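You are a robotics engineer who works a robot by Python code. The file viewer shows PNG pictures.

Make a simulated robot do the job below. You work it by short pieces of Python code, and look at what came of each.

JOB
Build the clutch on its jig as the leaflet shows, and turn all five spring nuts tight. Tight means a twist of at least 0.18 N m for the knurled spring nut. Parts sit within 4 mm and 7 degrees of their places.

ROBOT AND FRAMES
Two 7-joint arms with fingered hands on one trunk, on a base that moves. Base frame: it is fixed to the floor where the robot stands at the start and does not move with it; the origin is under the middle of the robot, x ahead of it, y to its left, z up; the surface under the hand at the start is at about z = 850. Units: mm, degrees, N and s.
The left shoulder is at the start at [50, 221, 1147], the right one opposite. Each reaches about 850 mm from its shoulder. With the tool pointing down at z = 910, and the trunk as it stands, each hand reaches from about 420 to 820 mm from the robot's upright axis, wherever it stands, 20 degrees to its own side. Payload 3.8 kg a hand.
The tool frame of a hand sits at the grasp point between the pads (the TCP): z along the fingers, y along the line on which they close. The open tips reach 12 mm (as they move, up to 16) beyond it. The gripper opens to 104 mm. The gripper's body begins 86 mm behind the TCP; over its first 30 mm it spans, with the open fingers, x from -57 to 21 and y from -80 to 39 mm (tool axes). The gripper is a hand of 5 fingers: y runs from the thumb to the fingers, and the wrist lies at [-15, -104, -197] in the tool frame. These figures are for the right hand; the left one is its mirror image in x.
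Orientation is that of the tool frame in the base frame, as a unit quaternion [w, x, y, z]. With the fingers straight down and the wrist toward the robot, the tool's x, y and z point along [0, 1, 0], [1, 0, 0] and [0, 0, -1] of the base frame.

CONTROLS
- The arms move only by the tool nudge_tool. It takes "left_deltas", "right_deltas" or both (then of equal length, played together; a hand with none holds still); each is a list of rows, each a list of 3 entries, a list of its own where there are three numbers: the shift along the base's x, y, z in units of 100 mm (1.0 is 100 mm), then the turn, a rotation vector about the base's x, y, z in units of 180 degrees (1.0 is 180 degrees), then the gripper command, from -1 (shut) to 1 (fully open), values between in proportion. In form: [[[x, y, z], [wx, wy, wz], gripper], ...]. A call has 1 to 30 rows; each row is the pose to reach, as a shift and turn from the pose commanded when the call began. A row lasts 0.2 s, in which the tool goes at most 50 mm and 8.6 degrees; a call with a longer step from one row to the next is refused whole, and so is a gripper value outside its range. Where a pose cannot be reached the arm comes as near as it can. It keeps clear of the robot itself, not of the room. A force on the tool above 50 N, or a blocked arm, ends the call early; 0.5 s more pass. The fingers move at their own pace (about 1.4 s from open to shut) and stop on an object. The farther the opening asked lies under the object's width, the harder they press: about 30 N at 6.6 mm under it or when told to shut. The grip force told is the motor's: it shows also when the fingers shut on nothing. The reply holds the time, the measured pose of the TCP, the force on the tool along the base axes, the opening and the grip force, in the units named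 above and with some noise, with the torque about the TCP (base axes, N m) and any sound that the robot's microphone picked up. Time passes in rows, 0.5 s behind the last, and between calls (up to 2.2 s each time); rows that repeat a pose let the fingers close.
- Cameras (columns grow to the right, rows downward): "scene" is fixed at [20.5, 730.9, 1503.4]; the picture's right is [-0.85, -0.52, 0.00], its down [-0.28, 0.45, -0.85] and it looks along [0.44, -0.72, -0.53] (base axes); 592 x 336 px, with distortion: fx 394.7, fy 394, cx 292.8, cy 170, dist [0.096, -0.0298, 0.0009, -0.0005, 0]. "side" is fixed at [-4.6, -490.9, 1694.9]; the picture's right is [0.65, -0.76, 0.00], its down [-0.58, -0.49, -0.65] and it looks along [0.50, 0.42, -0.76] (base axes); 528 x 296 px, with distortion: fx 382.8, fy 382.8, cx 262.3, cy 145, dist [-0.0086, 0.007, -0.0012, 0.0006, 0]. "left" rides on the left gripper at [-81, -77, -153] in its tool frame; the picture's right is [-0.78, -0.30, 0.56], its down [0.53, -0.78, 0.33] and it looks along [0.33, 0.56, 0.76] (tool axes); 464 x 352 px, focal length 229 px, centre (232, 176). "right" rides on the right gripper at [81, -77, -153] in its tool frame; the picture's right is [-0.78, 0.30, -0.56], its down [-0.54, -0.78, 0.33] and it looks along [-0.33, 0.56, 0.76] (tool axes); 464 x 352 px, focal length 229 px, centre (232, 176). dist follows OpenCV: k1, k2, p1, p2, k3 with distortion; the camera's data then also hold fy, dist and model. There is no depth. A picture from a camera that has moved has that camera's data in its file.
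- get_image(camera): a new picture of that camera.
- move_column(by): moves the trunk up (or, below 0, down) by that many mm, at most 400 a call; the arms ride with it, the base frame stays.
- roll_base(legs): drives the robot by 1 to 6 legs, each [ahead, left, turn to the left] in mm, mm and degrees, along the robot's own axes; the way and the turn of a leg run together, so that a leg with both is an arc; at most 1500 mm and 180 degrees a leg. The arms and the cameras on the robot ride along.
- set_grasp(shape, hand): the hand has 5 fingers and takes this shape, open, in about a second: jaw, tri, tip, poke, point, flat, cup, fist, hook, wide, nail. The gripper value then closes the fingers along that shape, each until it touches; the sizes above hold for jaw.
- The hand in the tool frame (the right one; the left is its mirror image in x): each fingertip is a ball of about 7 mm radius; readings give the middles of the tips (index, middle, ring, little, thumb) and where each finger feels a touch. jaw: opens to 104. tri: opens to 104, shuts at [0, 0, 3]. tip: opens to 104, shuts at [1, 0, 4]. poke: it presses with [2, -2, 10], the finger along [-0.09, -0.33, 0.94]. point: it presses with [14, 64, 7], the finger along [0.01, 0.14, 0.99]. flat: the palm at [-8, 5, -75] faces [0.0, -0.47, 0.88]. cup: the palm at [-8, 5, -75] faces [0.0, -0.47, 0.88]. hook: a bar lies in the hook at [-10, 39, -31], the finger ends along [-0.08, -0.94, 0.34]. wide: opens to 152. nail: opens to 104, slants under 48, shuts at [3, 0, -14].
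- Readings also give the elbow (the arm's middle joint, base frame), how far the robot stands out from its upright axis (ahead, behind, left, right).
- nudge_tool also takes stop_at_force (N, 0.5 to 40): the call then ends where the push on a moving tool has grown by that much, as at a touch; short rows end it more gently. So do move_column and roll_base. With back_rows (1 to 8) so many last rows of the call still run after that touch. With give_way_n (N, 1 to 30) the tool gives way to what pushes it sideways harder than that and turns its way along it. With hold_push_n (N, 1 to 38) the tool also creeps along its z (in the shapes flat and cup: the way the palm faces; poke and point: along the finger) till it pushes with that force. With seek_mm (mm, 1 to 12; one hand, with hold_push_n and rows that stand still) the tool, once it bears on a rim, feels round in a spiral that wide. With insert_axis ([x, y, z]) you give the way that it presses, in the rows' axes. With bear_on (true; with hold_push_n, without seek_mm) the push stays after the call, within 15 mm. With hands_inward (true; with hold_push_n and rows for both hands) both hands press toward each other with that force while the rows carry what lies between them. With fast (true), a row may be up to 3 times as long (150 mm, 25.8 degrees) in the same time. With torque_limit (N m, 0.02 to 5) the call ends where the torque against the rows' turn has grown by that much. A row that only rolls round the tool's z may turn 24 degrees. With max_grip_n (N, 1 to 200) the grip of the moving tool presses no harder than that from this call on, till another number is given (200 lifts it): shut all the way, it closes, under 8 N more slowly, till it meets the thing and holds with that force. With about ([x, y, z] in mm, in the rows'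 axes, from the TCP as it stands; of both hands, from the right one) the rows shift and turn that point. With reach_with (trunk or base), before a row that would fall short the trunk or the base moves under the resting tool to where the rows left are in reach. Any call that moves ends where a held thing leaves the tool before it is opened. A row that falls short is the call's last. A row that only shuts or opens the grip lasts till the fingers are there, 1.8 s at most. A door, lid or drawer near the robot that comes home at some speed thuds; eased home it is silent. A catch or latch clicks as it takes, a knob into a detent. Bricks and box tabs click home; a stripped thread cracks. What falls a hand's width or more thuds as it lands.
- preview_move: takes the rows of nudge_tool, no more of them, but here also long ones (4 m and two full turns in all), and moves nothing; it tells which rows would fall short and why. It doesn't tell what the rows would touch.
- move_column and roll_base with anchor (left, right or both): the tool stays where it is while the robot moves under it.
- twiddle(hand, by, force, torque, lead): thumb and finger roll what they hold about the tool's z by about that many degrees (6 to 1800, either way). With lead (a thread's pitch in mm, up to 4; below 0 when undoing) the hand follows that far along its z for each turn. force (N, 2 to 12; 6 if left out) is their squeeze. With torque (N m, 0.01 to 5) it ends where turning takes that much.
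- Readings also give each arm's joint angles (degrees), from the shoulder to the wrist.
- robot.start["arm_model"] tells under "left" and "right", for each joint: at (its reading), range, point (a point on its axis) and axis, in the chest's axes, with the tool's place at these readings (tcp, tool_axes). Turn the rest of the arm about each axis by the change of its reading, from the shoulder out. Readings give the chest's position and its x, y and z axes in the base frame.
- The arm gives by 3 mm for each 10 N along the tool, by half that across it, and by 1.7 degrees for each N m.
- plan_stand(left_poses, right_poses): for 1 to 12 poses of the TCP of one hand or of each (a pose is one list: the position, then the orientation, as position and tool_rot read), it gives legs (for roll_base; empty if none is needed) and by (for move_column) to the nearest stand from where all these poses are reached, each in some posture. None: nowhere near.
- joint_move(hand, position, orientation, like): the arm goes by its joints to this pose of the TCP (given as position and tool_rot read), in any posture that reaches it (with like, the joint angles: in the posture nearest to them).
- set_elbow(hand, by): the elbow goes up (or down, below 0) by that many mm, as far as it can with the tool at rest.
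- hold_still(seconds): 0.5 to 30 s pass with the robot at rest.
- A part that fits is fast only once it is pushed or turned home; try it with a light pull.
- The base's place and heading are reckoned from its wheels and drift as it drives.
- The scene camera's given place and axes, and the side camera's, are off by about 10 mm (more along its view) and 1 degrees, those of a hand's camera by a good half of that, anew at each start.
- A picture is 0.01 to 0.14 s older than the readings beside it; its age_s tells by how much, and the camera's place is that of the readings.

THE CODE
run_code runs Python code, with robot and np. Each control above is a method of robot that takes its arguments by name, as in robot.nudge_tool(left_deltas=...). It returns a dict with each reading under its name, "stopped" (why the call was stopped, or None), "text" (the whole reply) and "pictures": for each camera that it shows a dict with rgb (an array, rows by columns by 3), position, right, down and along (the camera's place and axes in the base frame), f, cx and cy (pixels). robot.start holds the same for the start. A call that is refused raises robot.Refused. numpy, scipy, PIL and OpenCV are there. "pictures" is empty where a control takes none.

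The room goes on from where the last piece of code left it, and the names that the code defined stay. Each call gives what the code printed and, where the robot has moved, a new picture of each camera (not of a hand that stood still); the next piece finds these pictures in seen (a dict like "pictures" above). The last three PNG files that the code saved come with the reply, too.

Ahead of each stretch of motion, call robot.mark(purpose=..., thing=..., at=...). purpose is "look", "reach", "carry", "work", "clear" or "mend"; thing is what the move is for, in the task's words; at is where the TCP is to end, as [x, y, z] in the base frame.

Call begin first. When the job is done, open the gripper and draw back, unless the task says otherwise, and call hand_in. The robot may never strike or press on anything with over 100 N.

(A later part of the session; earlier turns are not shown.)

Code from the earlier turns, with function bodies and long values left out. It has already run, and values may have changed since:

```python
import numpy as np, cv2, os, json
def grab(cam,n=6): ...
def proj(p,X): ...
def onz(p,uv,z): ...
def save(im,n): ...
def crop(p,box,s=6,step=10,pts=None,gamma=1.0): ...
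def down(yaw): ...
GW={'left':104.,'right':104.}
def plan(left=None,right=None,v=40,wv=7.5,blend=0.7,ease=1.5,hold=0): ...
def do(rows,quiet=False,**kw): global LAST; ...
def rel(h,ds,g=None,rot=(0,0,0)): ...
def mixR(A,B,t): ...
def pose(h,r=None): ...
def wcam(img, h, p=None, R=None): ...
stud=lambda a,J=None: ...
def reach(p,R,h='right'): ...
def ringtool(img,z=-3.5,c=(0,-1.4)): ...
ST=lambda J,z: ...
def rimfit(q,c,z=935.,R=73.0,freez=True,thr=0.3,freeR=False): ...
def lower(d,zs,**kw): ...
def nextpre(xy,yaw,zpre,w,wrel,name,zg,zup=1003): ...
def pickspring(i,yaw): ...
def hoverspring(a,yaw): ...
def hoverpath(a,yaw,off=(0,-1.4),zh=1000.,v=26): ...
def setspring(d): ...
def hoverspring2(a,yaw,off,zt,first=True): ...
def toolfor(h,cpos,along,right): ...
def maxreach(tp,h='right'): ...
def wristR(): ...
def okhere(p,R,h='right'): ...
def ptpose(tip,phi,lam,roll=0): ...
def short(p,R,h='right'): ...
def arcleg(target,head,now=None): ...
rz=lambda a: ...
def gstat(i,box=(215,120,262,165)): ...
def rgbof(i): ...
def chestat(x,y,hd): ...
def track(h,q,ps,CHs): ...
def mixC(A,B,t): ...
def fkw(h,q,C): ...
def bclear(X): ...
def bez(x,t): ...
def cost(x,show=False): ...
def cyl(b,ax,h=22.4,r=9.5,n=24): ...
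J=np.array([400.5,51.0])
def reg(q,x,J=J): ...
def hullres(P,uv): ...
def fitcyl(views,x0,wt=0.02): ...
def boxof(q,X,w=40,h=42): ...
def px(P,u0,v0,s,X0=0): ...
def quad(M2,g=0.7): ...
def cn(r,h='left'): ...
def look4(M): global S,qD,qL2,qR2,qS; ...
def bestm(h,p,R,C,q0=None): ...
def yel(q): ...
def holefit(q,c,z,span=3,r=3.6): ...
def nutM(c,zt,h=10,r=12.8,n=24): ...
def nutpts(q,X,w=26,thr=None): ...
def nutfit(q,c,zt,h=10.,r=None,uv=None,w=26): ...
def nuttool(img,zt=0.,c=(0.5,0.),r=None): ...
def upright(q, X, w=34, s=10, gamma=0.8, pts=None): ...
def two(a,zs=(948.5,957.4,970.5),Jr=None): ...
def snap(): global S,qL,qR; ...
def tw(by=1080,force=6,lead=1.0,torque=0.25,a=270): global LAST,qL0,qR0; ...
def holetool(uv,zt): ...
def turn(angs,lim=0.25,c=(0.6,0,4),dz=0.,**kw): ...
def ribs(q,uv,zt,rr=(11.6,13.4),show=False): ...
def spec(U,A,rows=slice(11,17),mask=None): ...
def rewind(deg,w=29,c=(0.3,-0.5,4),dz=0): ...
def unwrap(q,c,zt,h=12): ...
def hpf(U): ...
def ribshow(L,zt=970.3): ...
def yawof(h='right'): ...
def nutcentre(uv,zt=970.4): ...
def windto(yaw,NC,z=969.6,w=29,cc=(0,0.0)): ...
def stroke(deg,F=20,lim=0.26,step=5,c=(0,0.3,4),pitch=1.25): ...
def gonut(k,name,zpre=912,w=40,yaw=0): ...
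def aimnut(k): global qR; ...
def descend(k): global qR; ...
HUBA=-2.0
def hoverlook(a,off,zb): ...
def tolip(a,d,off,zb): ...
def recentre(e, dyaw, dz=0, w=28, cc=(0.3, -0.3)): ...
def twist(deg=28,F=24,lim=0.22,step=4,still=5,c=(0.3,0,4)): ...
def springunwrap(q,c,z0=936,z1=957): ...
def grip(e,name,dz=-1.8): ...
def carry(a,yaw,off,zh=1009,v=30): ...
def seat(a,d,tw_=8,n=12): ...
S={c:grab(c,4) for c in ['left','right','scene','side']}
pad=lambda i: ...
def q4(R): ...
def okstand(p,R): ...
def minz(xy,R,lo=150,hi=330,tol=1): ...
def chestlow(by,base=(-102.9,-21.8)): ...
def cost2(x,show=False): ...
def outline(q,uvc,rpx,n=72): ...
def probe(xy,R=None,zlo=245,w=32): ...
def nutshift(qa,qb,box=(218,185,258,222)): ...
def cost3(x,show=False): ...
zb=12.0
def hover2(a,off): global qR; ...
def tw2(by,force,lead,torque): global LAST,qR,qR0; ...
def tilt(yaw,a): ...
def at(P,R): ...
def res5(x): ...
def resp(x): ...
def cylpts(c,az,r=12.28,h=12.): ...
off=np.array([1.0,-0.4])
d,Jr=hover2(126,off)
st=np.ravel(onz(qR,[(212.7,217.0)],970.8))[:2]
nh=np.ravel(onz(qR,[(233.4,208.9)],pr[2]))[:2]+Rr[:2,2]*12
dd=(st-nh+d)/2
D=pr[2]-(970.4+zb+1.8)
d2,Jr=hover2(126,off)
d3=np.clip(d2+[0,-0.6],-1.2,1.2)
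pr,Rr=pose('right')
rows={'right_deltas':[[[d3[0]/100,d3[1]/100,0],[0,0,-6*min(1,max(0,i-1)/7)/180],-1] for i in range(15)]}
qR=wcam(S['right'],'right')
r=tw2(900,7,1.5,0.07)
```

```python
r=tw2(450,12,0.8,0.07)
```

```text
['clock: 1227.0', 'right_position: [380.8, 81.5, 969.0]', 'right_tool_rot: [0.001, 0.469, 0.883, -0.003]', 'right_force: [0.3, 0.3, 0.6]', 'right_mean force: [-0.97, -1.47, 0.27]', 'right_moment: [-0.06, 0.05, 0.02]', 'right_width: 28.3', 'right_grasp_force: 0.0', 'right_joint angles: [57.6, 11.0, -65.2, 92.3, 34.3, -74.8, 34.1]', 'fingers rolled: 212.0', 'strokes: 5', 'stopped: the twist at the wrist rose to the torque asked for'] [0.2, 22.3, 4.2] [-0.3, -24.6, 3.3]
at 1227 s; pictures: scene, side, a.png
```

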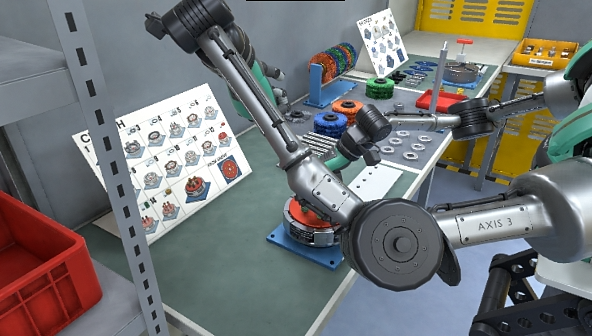

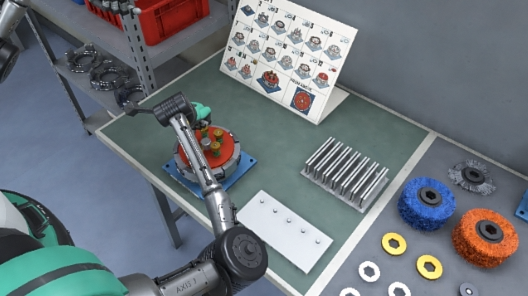

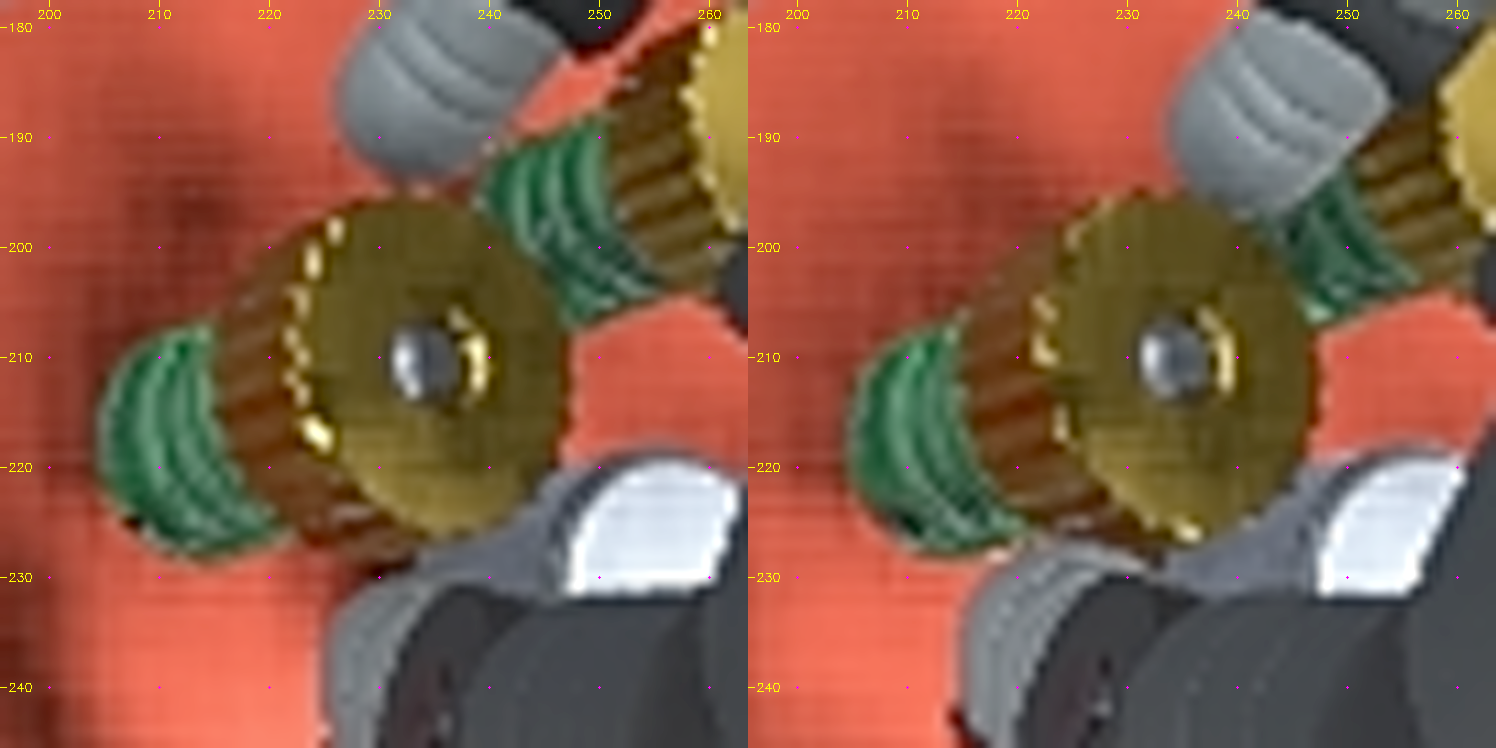

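```python
pr,Rr=pose('right'); e=holetool((234.8,210.3),-1.5); print('nut in tool',e)
NC={126:pr[:2]+Rr[:2,:2]@e}; print(NC)
robot.mark(purpose='clear',thing='spring nut',at=[float(pr[0]),float(pr[1]),997.])
r=do(plan(right=[(pr+[0,0,13],Rr,30,8),(pr+[0,0,28],down(44),34,10)],ease=1.2,blend=0.5),max_grip_n=200)
LAST=robot.set_grasp(shape='tri',hand='right'); GW['right']=104
CC=np.array([-1.0,0.0])
def overnut(a,yaw,z=984.):
    R=down(yaw); return np.array([*(NC[a]-R[:2,:2]@CC),z]),R
p,R=overnut(126,54)
robot.mark(purpose='reach',thing='spring nut',at=[float(p[0]),float(p[1]),969.])
pr,Rr=pose('right')
r=do(plan(right=[([*p[:2],pr[2]],R,30,50),(p,R,29,6)],wv=2.2,ease=1,blend=0.4,hold=1)); print(r['right_fingertips'])
def nutlook(z=970.6,show=True):
    global qR
    S['right']=grab('right',10); qR=wcam(S['right'],'right'); pr,Rr=pose('right')
    c0=pr[:2]+Rr[:2,:2]@CC
    if show: save(crop(qR,(200,178,272,246),13,10,gamma=0.75,pts=proj(qR,np.array([[*c0,z]]))),'a.png')
    return pr,Rr
pr,Rr=nutlook()
```

```text
nut in tool [-0.26 -1.59]
{126: array([379.63,  80.39])}
t 1228.5 stopped: None
  right [380.4  80.8 998.3] z [ 0. -0. -1.] y [0.72 0.69 0.  ] F [0.4, 0.4, 0.5] M [0.02, -0.02, 0.0] w 31.6 gf 0.0 q [ 60  12 -63  92  43 -74  23]
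  > right joints allow a turn about the tool's z of: [110.0, -90.0]
t 1231.8 stopped: None
  right [379.7  82.2 984. ] z [ 0. -0. -1.] y [0.59 0.81 0.  ] F [-0.1, -0.9, -0.8] M [0.01, -0.01, 0.0] w 27.4 gf 0.2 q [ 59  13 -62  90  50 -70  10]
  > right joints allow a turn about the tool's z of: [120.0, -80.0]
[[9.0, 21.5, 4.4], [-9.1, 21.2, 4.0], [-24.4, -6.9, -55.0], [-36.1, -8.0, -62.4], [0.0, -20.8, 3.6]]
at 1232 s; pictures: scene, right, side, a.png
```

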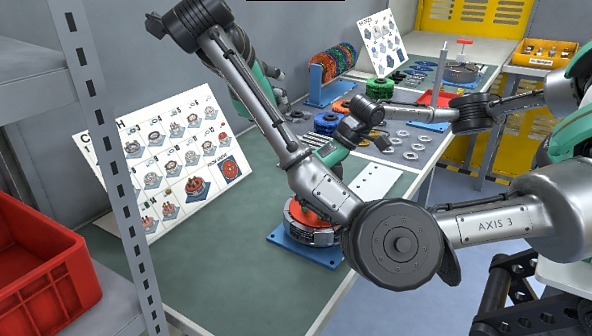

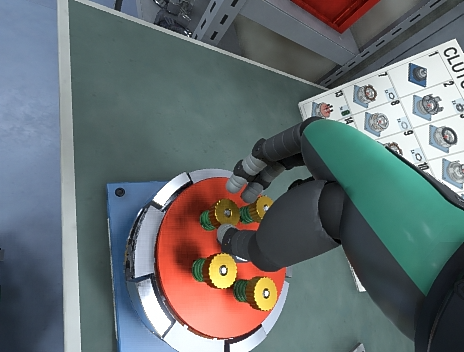

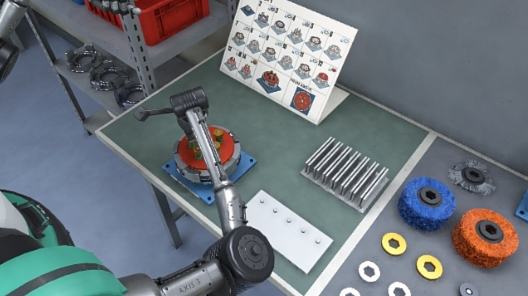

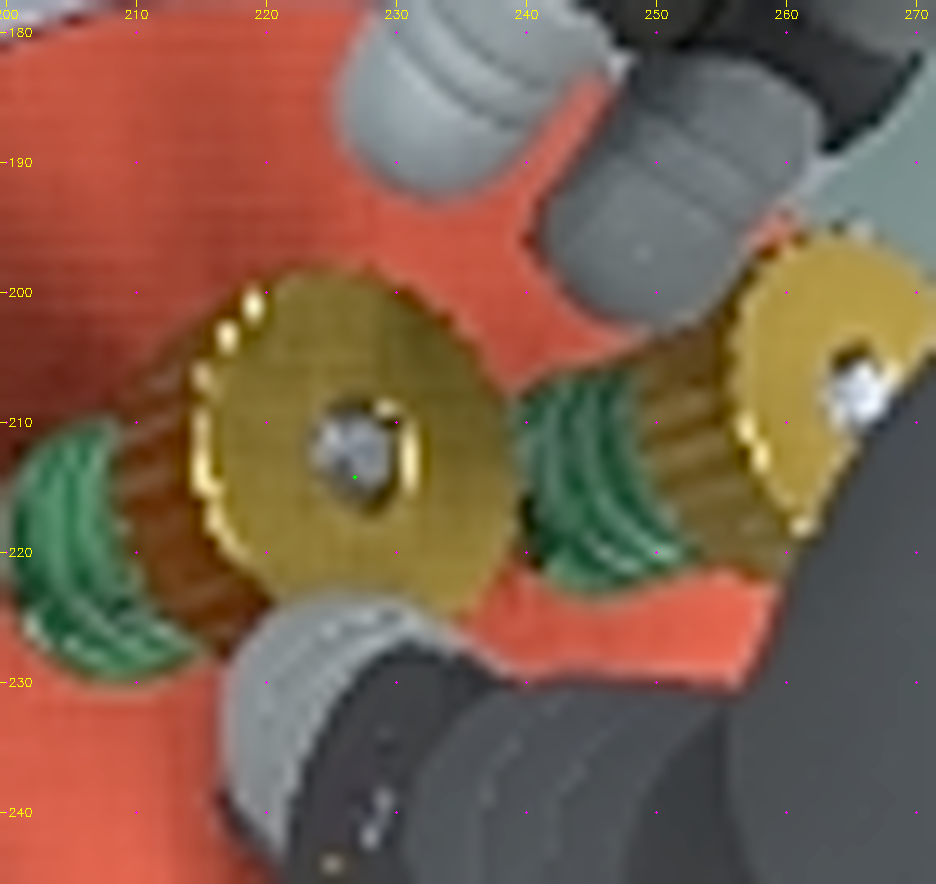

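```python
def sink(uv,zt,w=30,zend=-1.6):
    pr,Rr=pose('right'); e=holetool(uv,zt); d=Rr[:2,:2]@(e-[-0.8,0.3]); D=zt-zend; print('nut in tool',np.round(e,2))
    r=do(rel('right',[(d[0],d[1],-D*k) for k in (0.1,0.35,0.62,0.85,1,1)],g=w),stop_at_force=4); return nutlook()
pr,Rr=sink((227.1,212.5),13.4)
```

```text
nut in tool [-1.83  0.64]
t 1233.3 stopped: None
  right [379.6  80.4 968.7] z [ 0. -0. -1.] y [0.59 0.81 0.  ] F [-0.2, 0.1, -0.1] M [-0.01, -0.01, 0.02] w 29.2 gf 0.0 q [ 58  13 -63  89  49 -68  10]
  > right joints allow a turn about the tool's z of: [120.0, -80.0]
at 1233 s; pictures: scene, right, side, a.png
```

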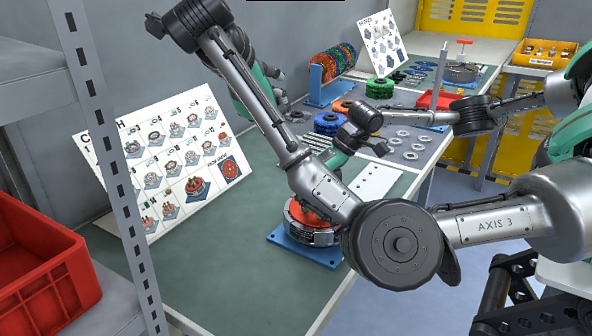

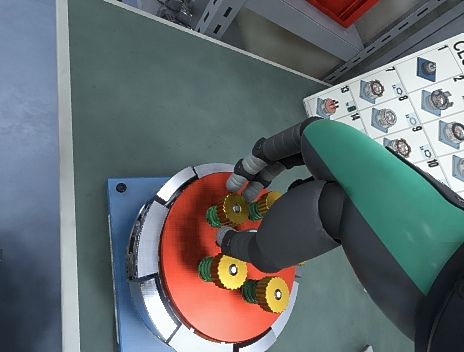

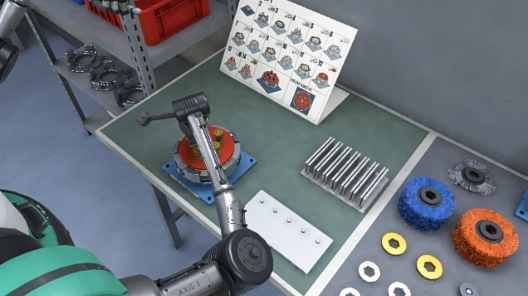

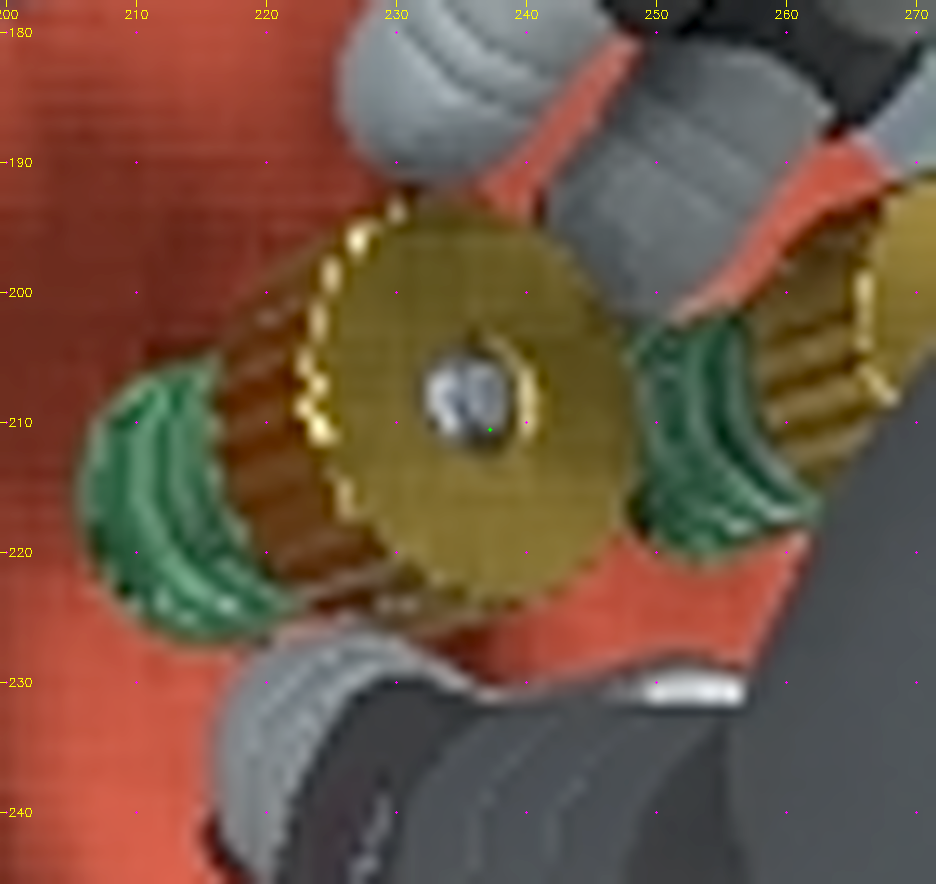

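```python
def stroke(deg=39,F=22,lim=0.24,step=3,still=5,c=(-0.5,0.4,4),opn=29):
    global qS0,qS1,qS2,qR
    pr,Rr=pose('right'); qS0=qR; m0=LAST['right_moment'][2]
    robot.mark(purpose='work',thing='spring nut',at=[*map(float,pr)])
    A=[0]*still+list(np.arange(step,deg+.1,step)); y0=yawof()
    r=do({'right_deltas':[[[0,0,0],[0,0,-float(a)/180],-1] for a in A]},quiet=True,torque_limit=lim,max_grip_n=F,about=[float(v) for v in Rr@np.array(c)])
    print('yaw',round(y0,1),'->',round(yawof(),1),'| M',r['right_moment'],'base',m0,'| F',r['right_force'],'grip',r['right_grasp_force'],'w',r['right_width'],'|',r['stopped'])
    print('  tips',r['right_fingertips'][:2],r['right_fingertips'][4],'touch',r.get('right_touch'),[l for l in r['text'].split('\n') if 'sound' in l or 'heard' in l])
    qS1=wcam(grab('right',6),'right')
    if opn:
        r2=do(rel('right',[(0,0,0)]*2,g=opn),quiet=True,max_grip_n=200); print('  open',r2['right_position'],round(yawof(),1),r2['right_moment'],r2['right_force'])
        S['right']=grab('right',10); qR=qS2=wcam(S['right'],'right')
    else: qS2=qS1
    save(np.hstack([crop(q,(210,182,264,238),10,10,gamma=0.75) for q in (qS0,qS1,qS2)]),'a.png'); return r
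r=stroke(39,22,0.24)
```

```text
yaw 53.9 -> 34.3 | M [-0.05, -0.09, 0.22] base 0.02 | F [-1.2, -1.5, 0.9] grip 22.0 w 13.7 | stopped in row 13 (right hand): the torque grew by the amount asked; the commanded pose is now the measured one
  tips [[10.1, 14.1, 4.1], [-8.9, 13.8, 4.1]] [-3.6, -16.7, 2.0] touch [[7.8, 9.6, 4.1], [-6.4, 9.3, 4.4], None, None, [-3.0, -12.5, 2.5]] []
  open [377.6, 82.6, 968.8] 33.9 [-0.01, -0.04, 0.07] [-1.6, 2.0, 1.4]
at 1238 s; pictures: scene, right, side, a.png
```

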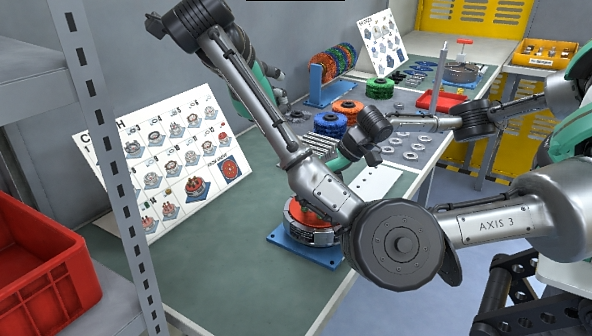

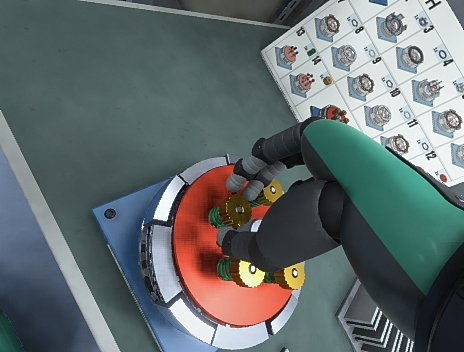

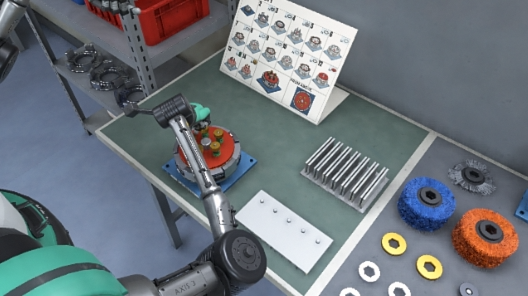

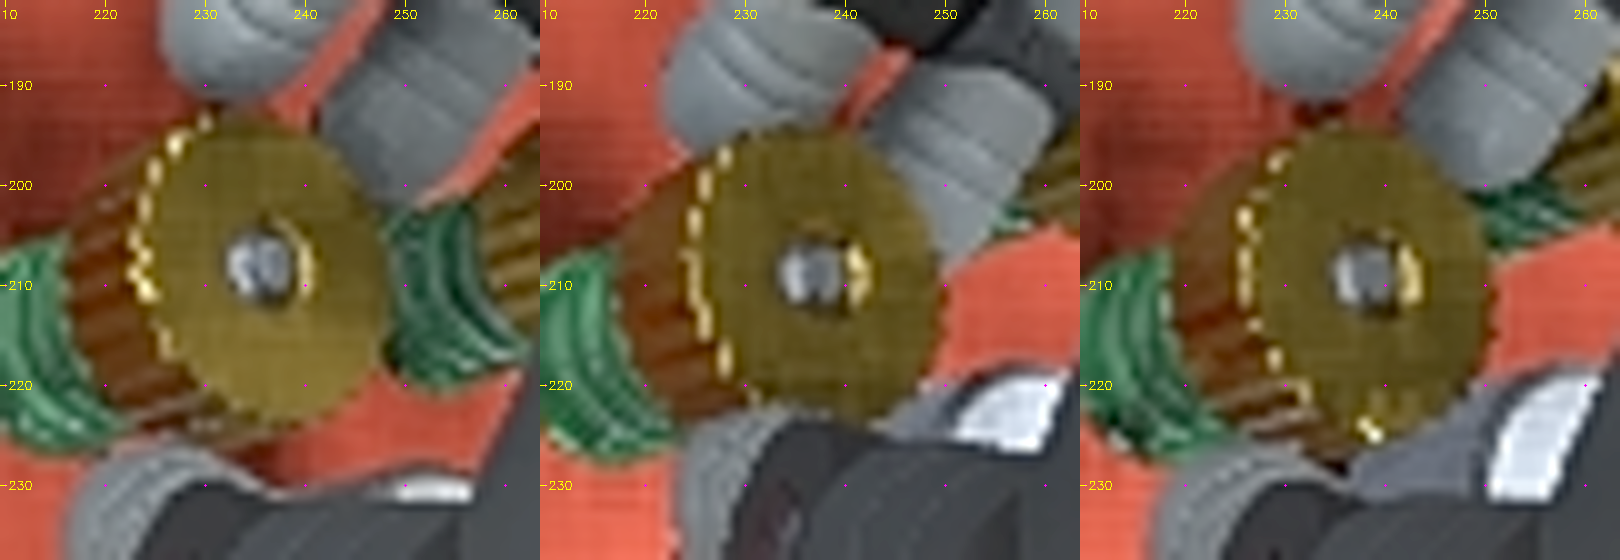

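```python
TQ={126:'limit 0.24, end 0.22'}
for a in (54,198,270,342): NC[a]=stud(a+HUBA,J+[0.3,-0.3])
def hop(a,yaw,back=(0,0),w=29,wv=7.5):
    pr,Rr=pose('right'); p,R=overnut(a,yaw); b=Rr[:2,:2]@np.array(back,float); p1=np.r_[pr[:2]+b,pr[2]+6]; p2=np.r_[pr[:2]+b,988]
    robot.mark(purpose='reach',thing='spring nut',at=[float(p[0]),float(p[1]),969.])
    rows=plan(right=[(p1,Rr,w,7),(p2,Rr,w,10),(np.r_[(p2[:2]+p[:2])/2,993],mixR(Rr,R,0.5),w,20),(p+[0,0,2],R,w,20),(p,R,w,6)],wv=wv,ease=1.3,blend=0.45,hold=0)
    t=robot.preview_move(**rows)['text']
    if 'every row' not in t: print(t[:500]); return None
    r=do(rows,max_grip_n=200); return nutlook()
out=hop(270,16,back=(-1.6,-0.6),w=28)
```

```text
t 1240.5 stopped: None
  right [401.9  12.8 984.5] z [ 0. -0. -1.] y [0.96 0.28 0.  ] F [-0.6, 0.1, -0.4] M [-0.02, -0.03, 0.04] w 27.0 gf 0.1 q [ 55  17 -60  98  28 -83  46]
  > right joints allow a turn about the tool's z of: [60.0, -130.0]
at 1240 s; pictures: scene, right, side, a.png
```

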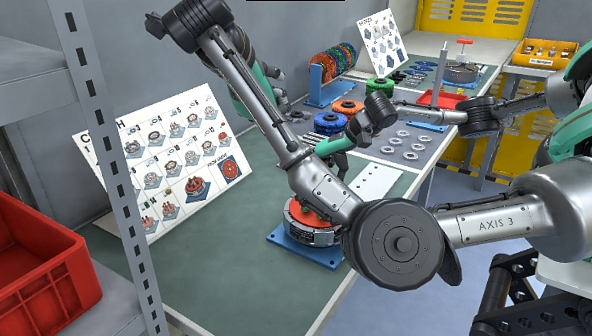

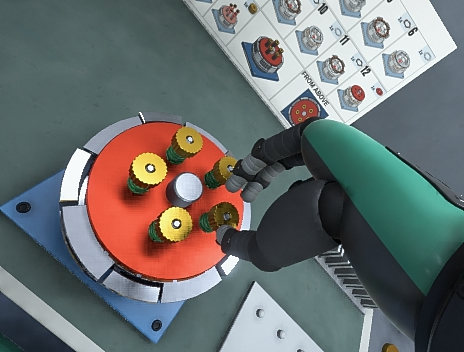

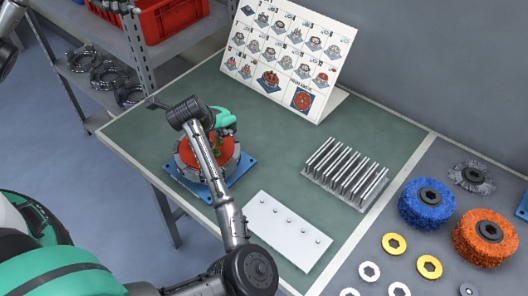

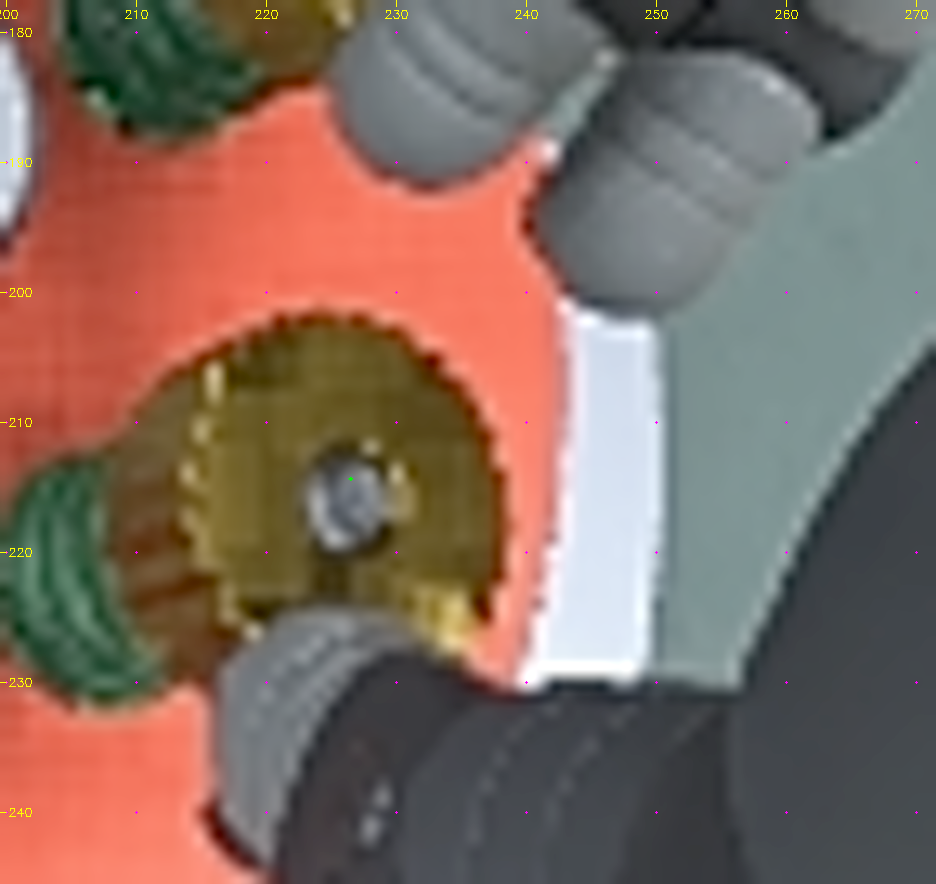

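```python
def sink(uv,zt,w=27,zend=-1.6,tgt=(-0.8,0.7)):
    pr,Rr=pose('right'); e=holetool(uv,zt); d=Rr[:2,:2]@(e-np.array(tgt)); D=zt-zend; print('nut in tool',np.round(e,2))
    r=do(rel('right',[(d[0]*.8,d[1]*.8,-D*0.04)]+[(d[0],d[1],-D*k) for k in (0.16,0.4,0.65,0.87,1)],g=w),stop_at_force=4); return nutlook()
pr,Rr=sink((226.5,215.8),13.7)
```

```text
nut in tool [-2.51 -2.11]
t 1242.1 stopped: None
  right [398.5  10.3 967.6] z [ 0.  0. -1.] y [0.96 0.28 0.  ] F [-0.3, -1.5, 2.4] M [0.03, -0.05, 0.02] w 26.1 gf 0.1 q [ 53  18 -61  98  26 -81  47]
  > right_touch: [[10.8, 31.1, -2.0], -, -, -, -]
  > right joints allow a turn about the tool's z of: [60.0, -130.0]
at 1242 s; pictures: scene, right, side, a.png
```

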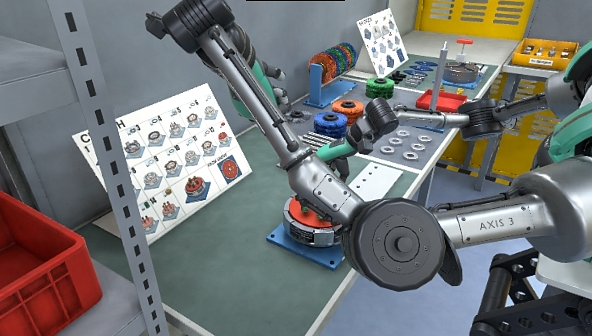

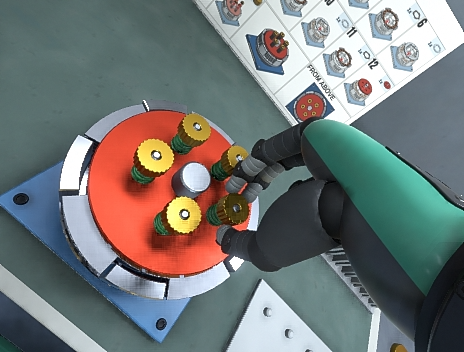

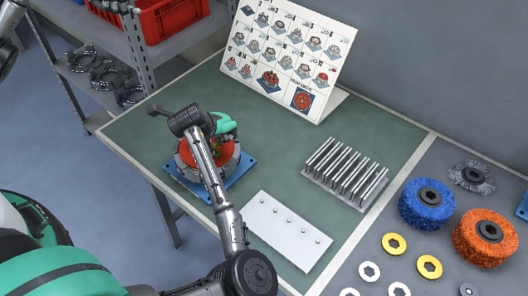

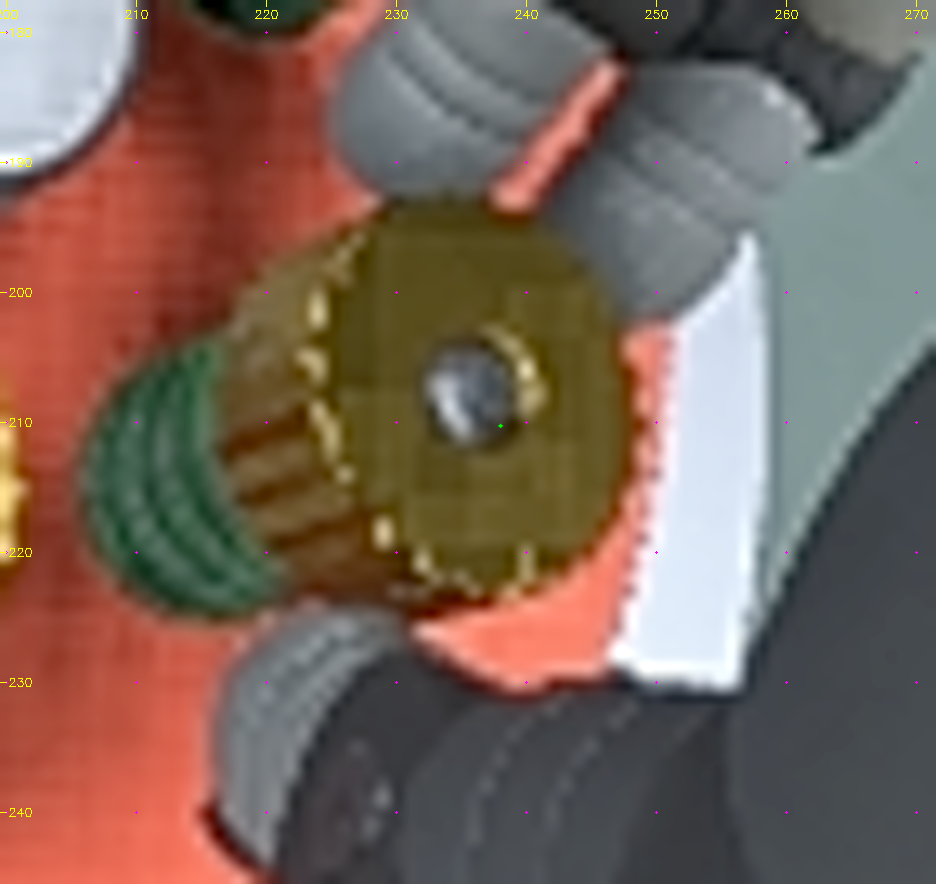

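```python
r=stroke(36,22,0.24,c=(-0.5,0.7,4),opn=27)
```

```text
yaw 16.1 -> -19.8 | M [0.02, -0.01, 0.23] base 0.02 | F [-7.5, -7.7, 0.5] grip 22.1 w 15.2 | None
  tips [[7.9, 16.0, 3.8], [-10.0, 9.3, 1.2]] [-2.2, -16.2, 2.1] touch [[6.8, 12.0, 4.2], [-5.4, 6.7, 1.7], None, None, [0.0, -12.3, 1.7]] []
  open [397.7, 8.8, 967.1] -19.8 [0.01, 0.0, 0.05] [0.3, 0.4, 0.5]
at 1250 s; pictures: scene, right, side, a.png
```

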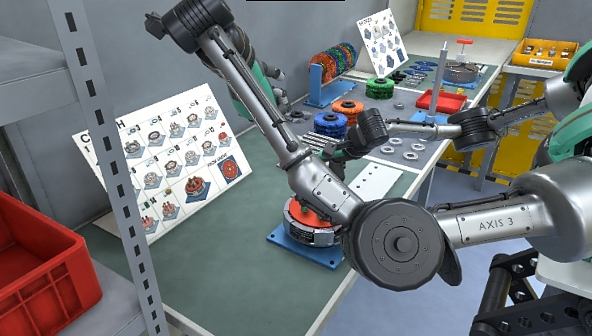

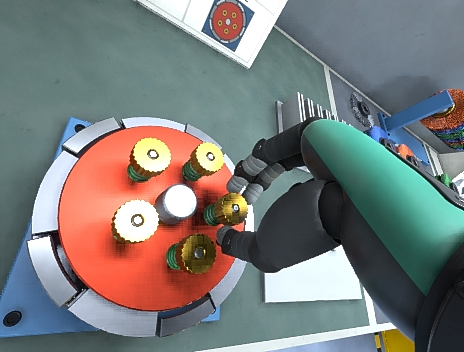

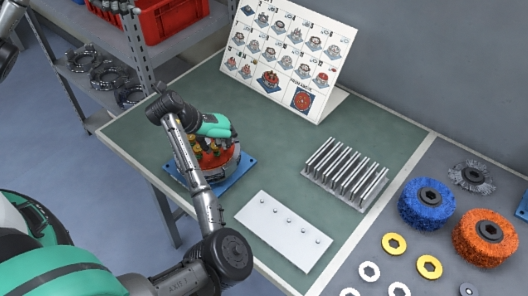

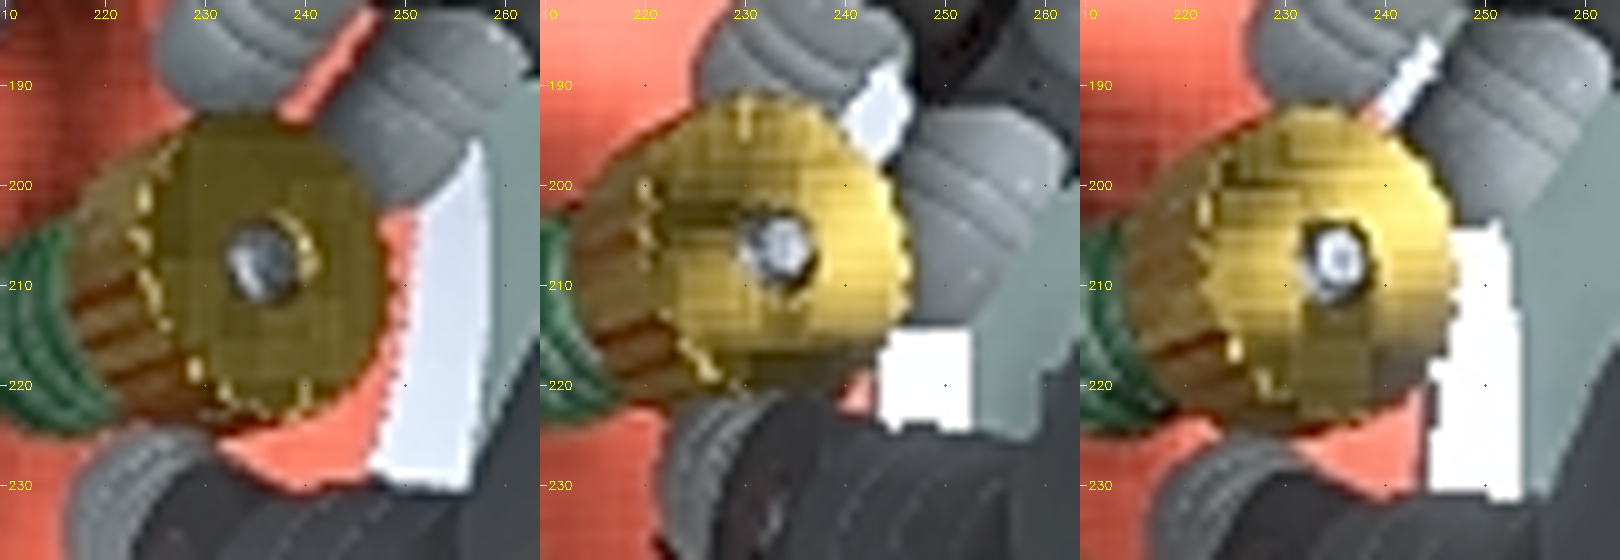

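```python
TQ[270]='end 0.23 (earlier 0.23, 0.19)'
print(LAST['right_joint angles'],LAST["right joints allow a turn about the tool's z of"] if "right joints allow a turn about the tool's z of" in LAST else '')
NC[54]=NC[54]+[-1.2,-1.0]
out=hop(54,-17,back=(0.5,0.3),w=28)
if out:
    pr,Rr=out
    for dy in (20,26,32,38):
        print(dy,short(pr-[0,0,15],down(-17-dy)))
```

```text
[53.2, 6.2, -61.5, 90.6, 10.8, -102.7, 76.2] [80.0, -160.0]
t 1252.0 stopped: None
  right [423.3  83.2 985.4] z [ 0. -0. -1.] y [ 0.95 -0.3   0.  ] F [0.4, -0.2, -0.5] M [-0.03, 0.04, 0.03] w 29.2 gf 0.1 q [ 66  -5 -70  72  20 -96  80]
  > right joints allow a turn about the tool's z of: [40.0, -130.0]
20 0
26 0
32 0
38 0
at 1252 s; pictures: scene, right, side, a.png
```

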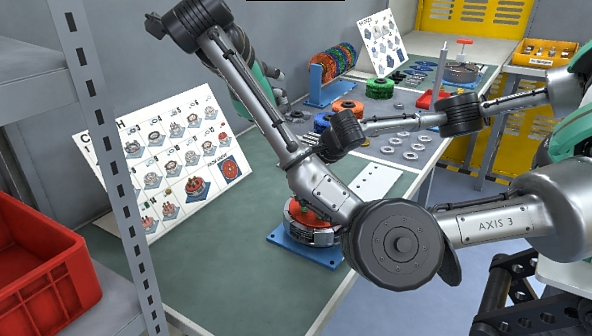

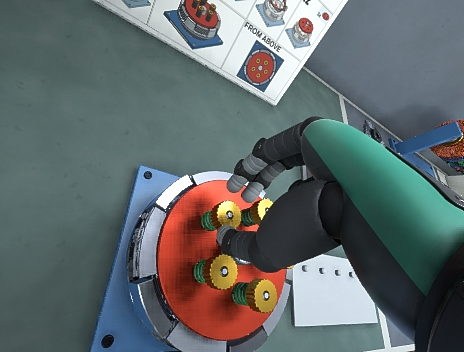

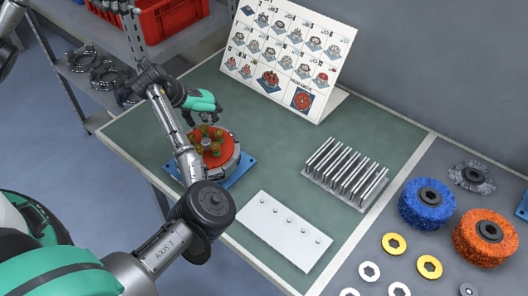

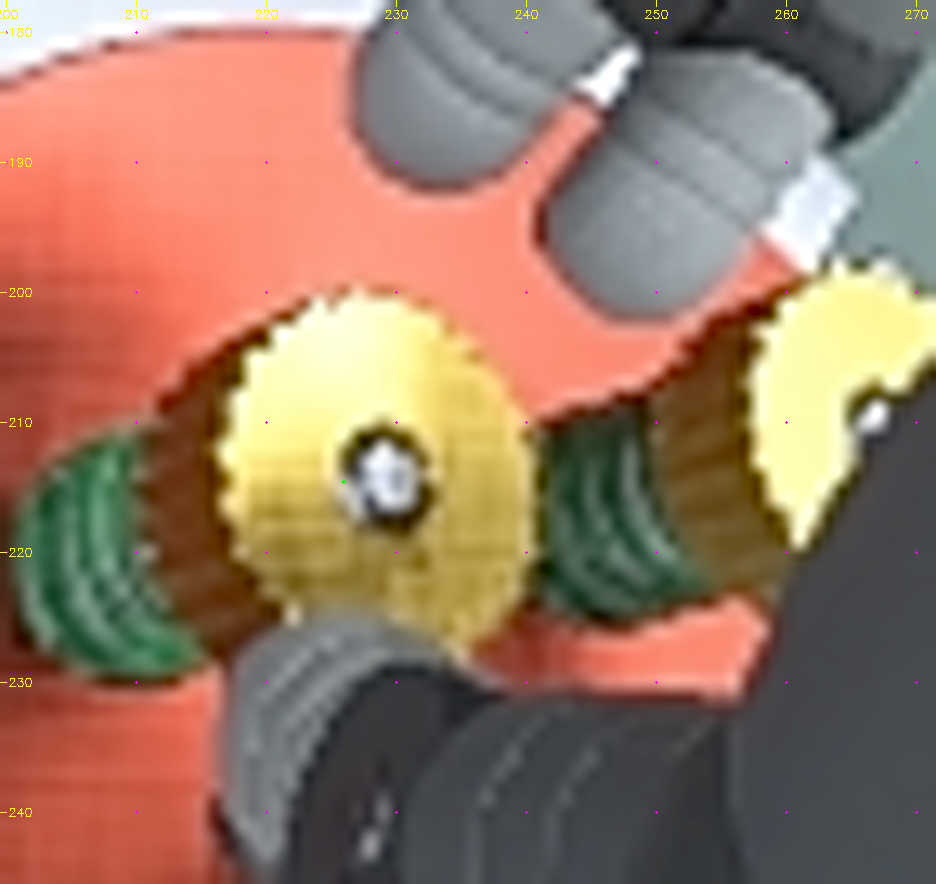

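```python
pr,Rr=sink((229.1,214.2),14.2,w=28,tgt=(-0.9,0.4))
```

```text
nut in tool [-4.54  0.66]
t 1253.5 stopped: None
  right [423.5  78.5 968. ] z [ 0.  0. -1.] y [ 0.95 -0.3   0.  ] F [0.0, 0.0, 0.2] M [0.03, 0.0, -0.03] w 29.2 gf 0.1 q [ 71  -2 -80  72  29 -92  87]
  > right joints allow a turn about the tool's z of: [40.0, -130.0]
at 1253 s; pictures: scene, right, side, a.png
```

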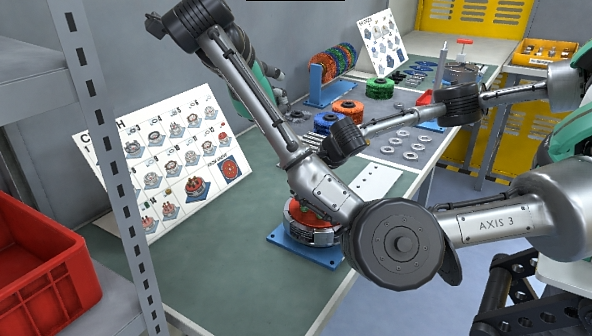

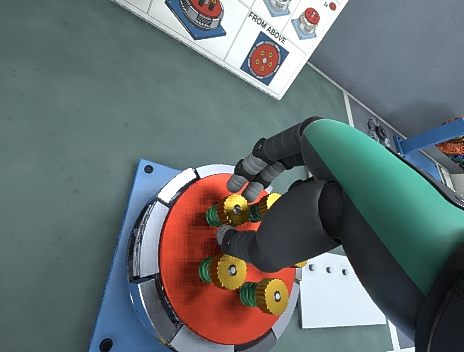

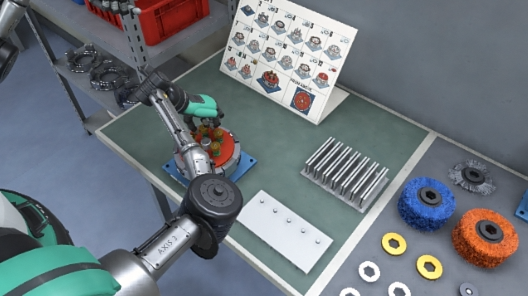

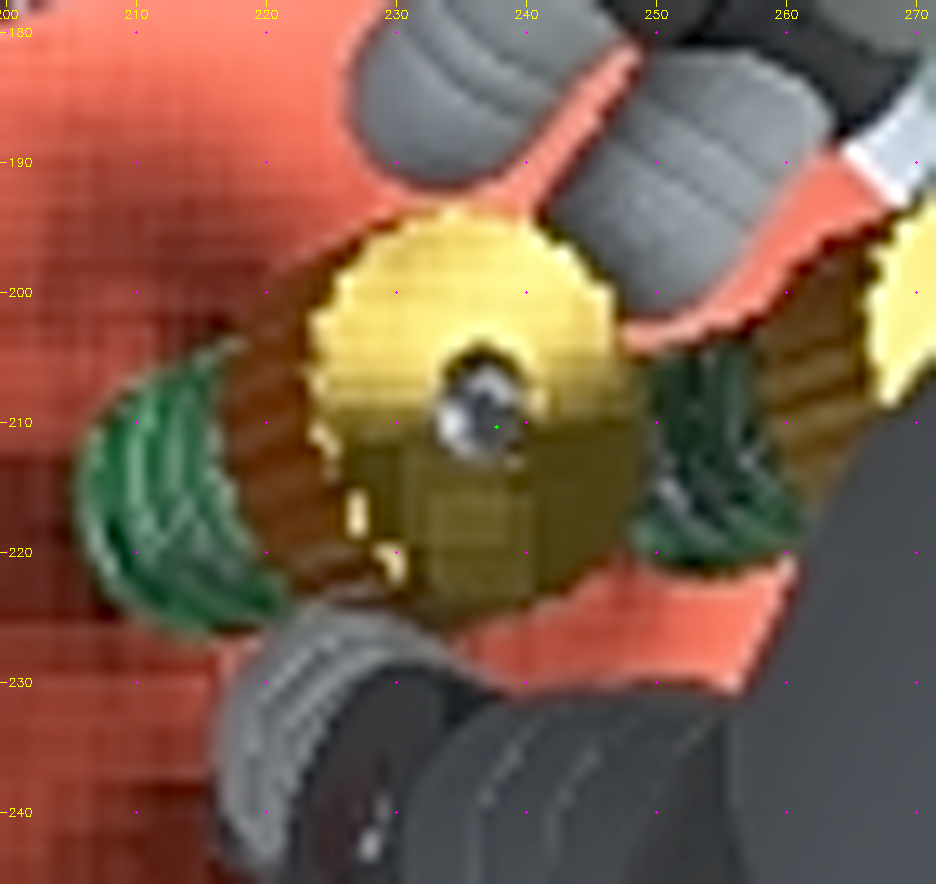

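```python
r=stroke(30,22,0.24,c=(-1.0,0.3,4),opn=27)
```

```text
yaw -17.4 -> -40.4 | M [-0.07, 0.02, 0.26] base -0.03 | F [-2.3, 0.0, 1.2] grip 21.7 w 15.6 | stopped in row 14 (right hand): the torque grew by the amount asked; the commanded pose is now the measured one
  tips [[9.8, 14.5, 3.6], [-8.4, 14.0, 3.3]] [-3.1, -17.9, 2.7] touch [[6.3, 10.4, 2.9], [-6.3, 11.2, 3.3], None, None, [-2.0, -12.9, 3.2]] []
  open [423.9, 79.5, 969.0] -40.7 [-0.02, 0.02, 0.02] [0.8, 1.1, -0.1]
at 1259 s; pictures: scene, right, side, a.png
```

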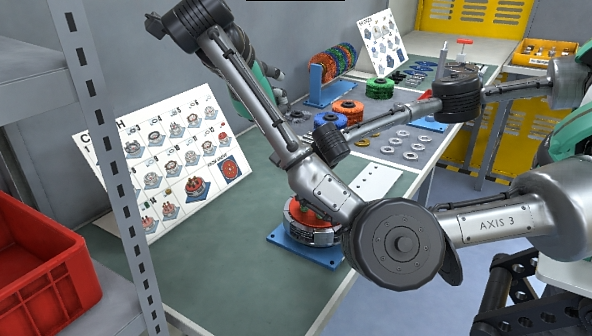

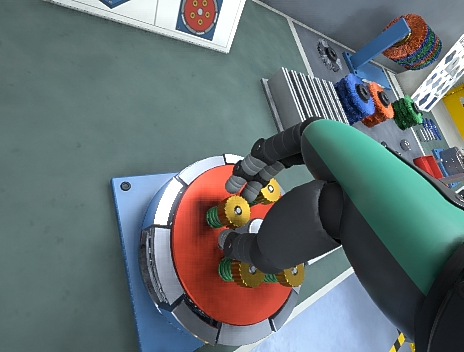

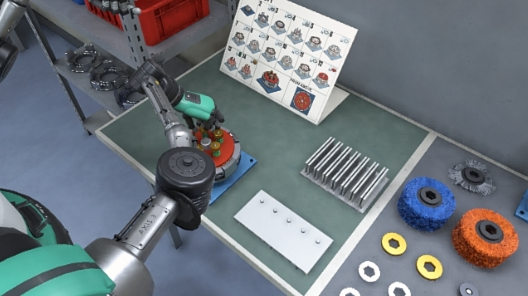

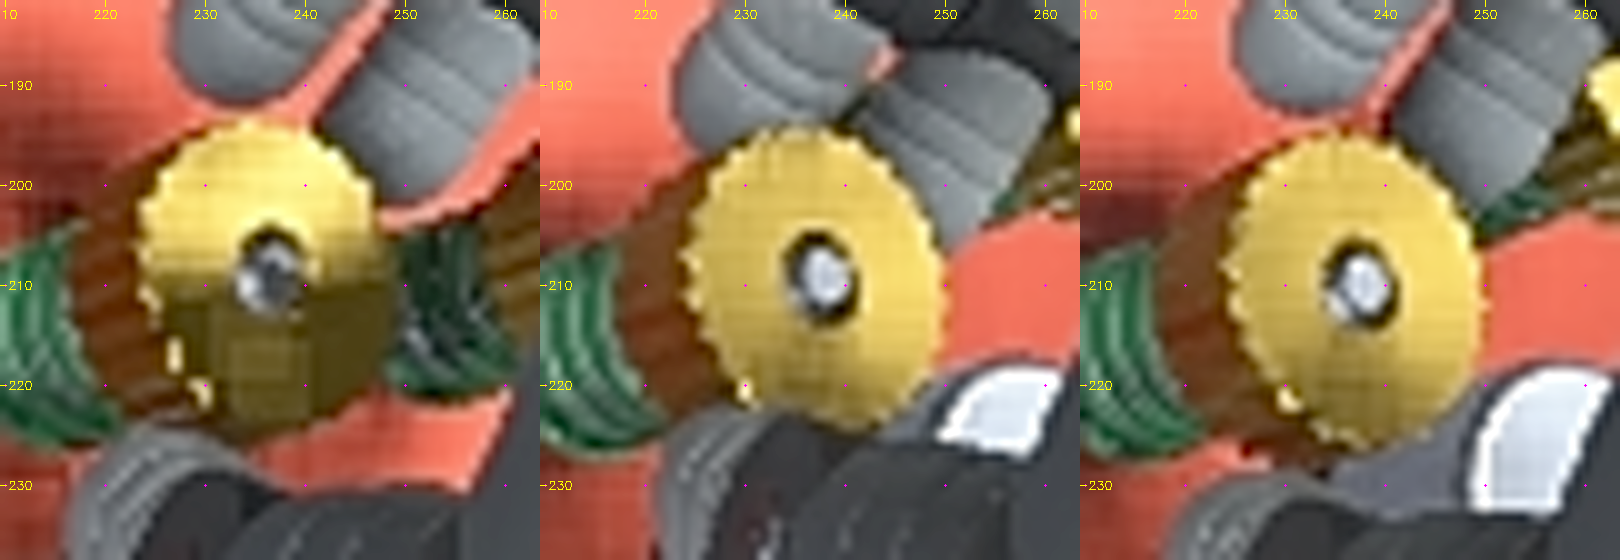

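```python
TQ[54]='limit 0.24, end 0.26'
out=hop(198,103,back=(-0.8,-0.6),w=28,wv=8.0)
```

```text
t 1263.8 stopped: None
  right [364.9  40.9 983.6] z [ 0.  0. -1.] y [-0.22  0.97  0.  ] F [0.0, 0.2, -0.3] M [-0.03, 0.02, 0.02] w 28.5 gf 0.1 q [ 77  18 -80  76 104 -67 -53]
  > right joints allow a turn about the tool's z of: [210.0, -60.0]
at 1264 s; pictures: scene, right, side, a.png
```

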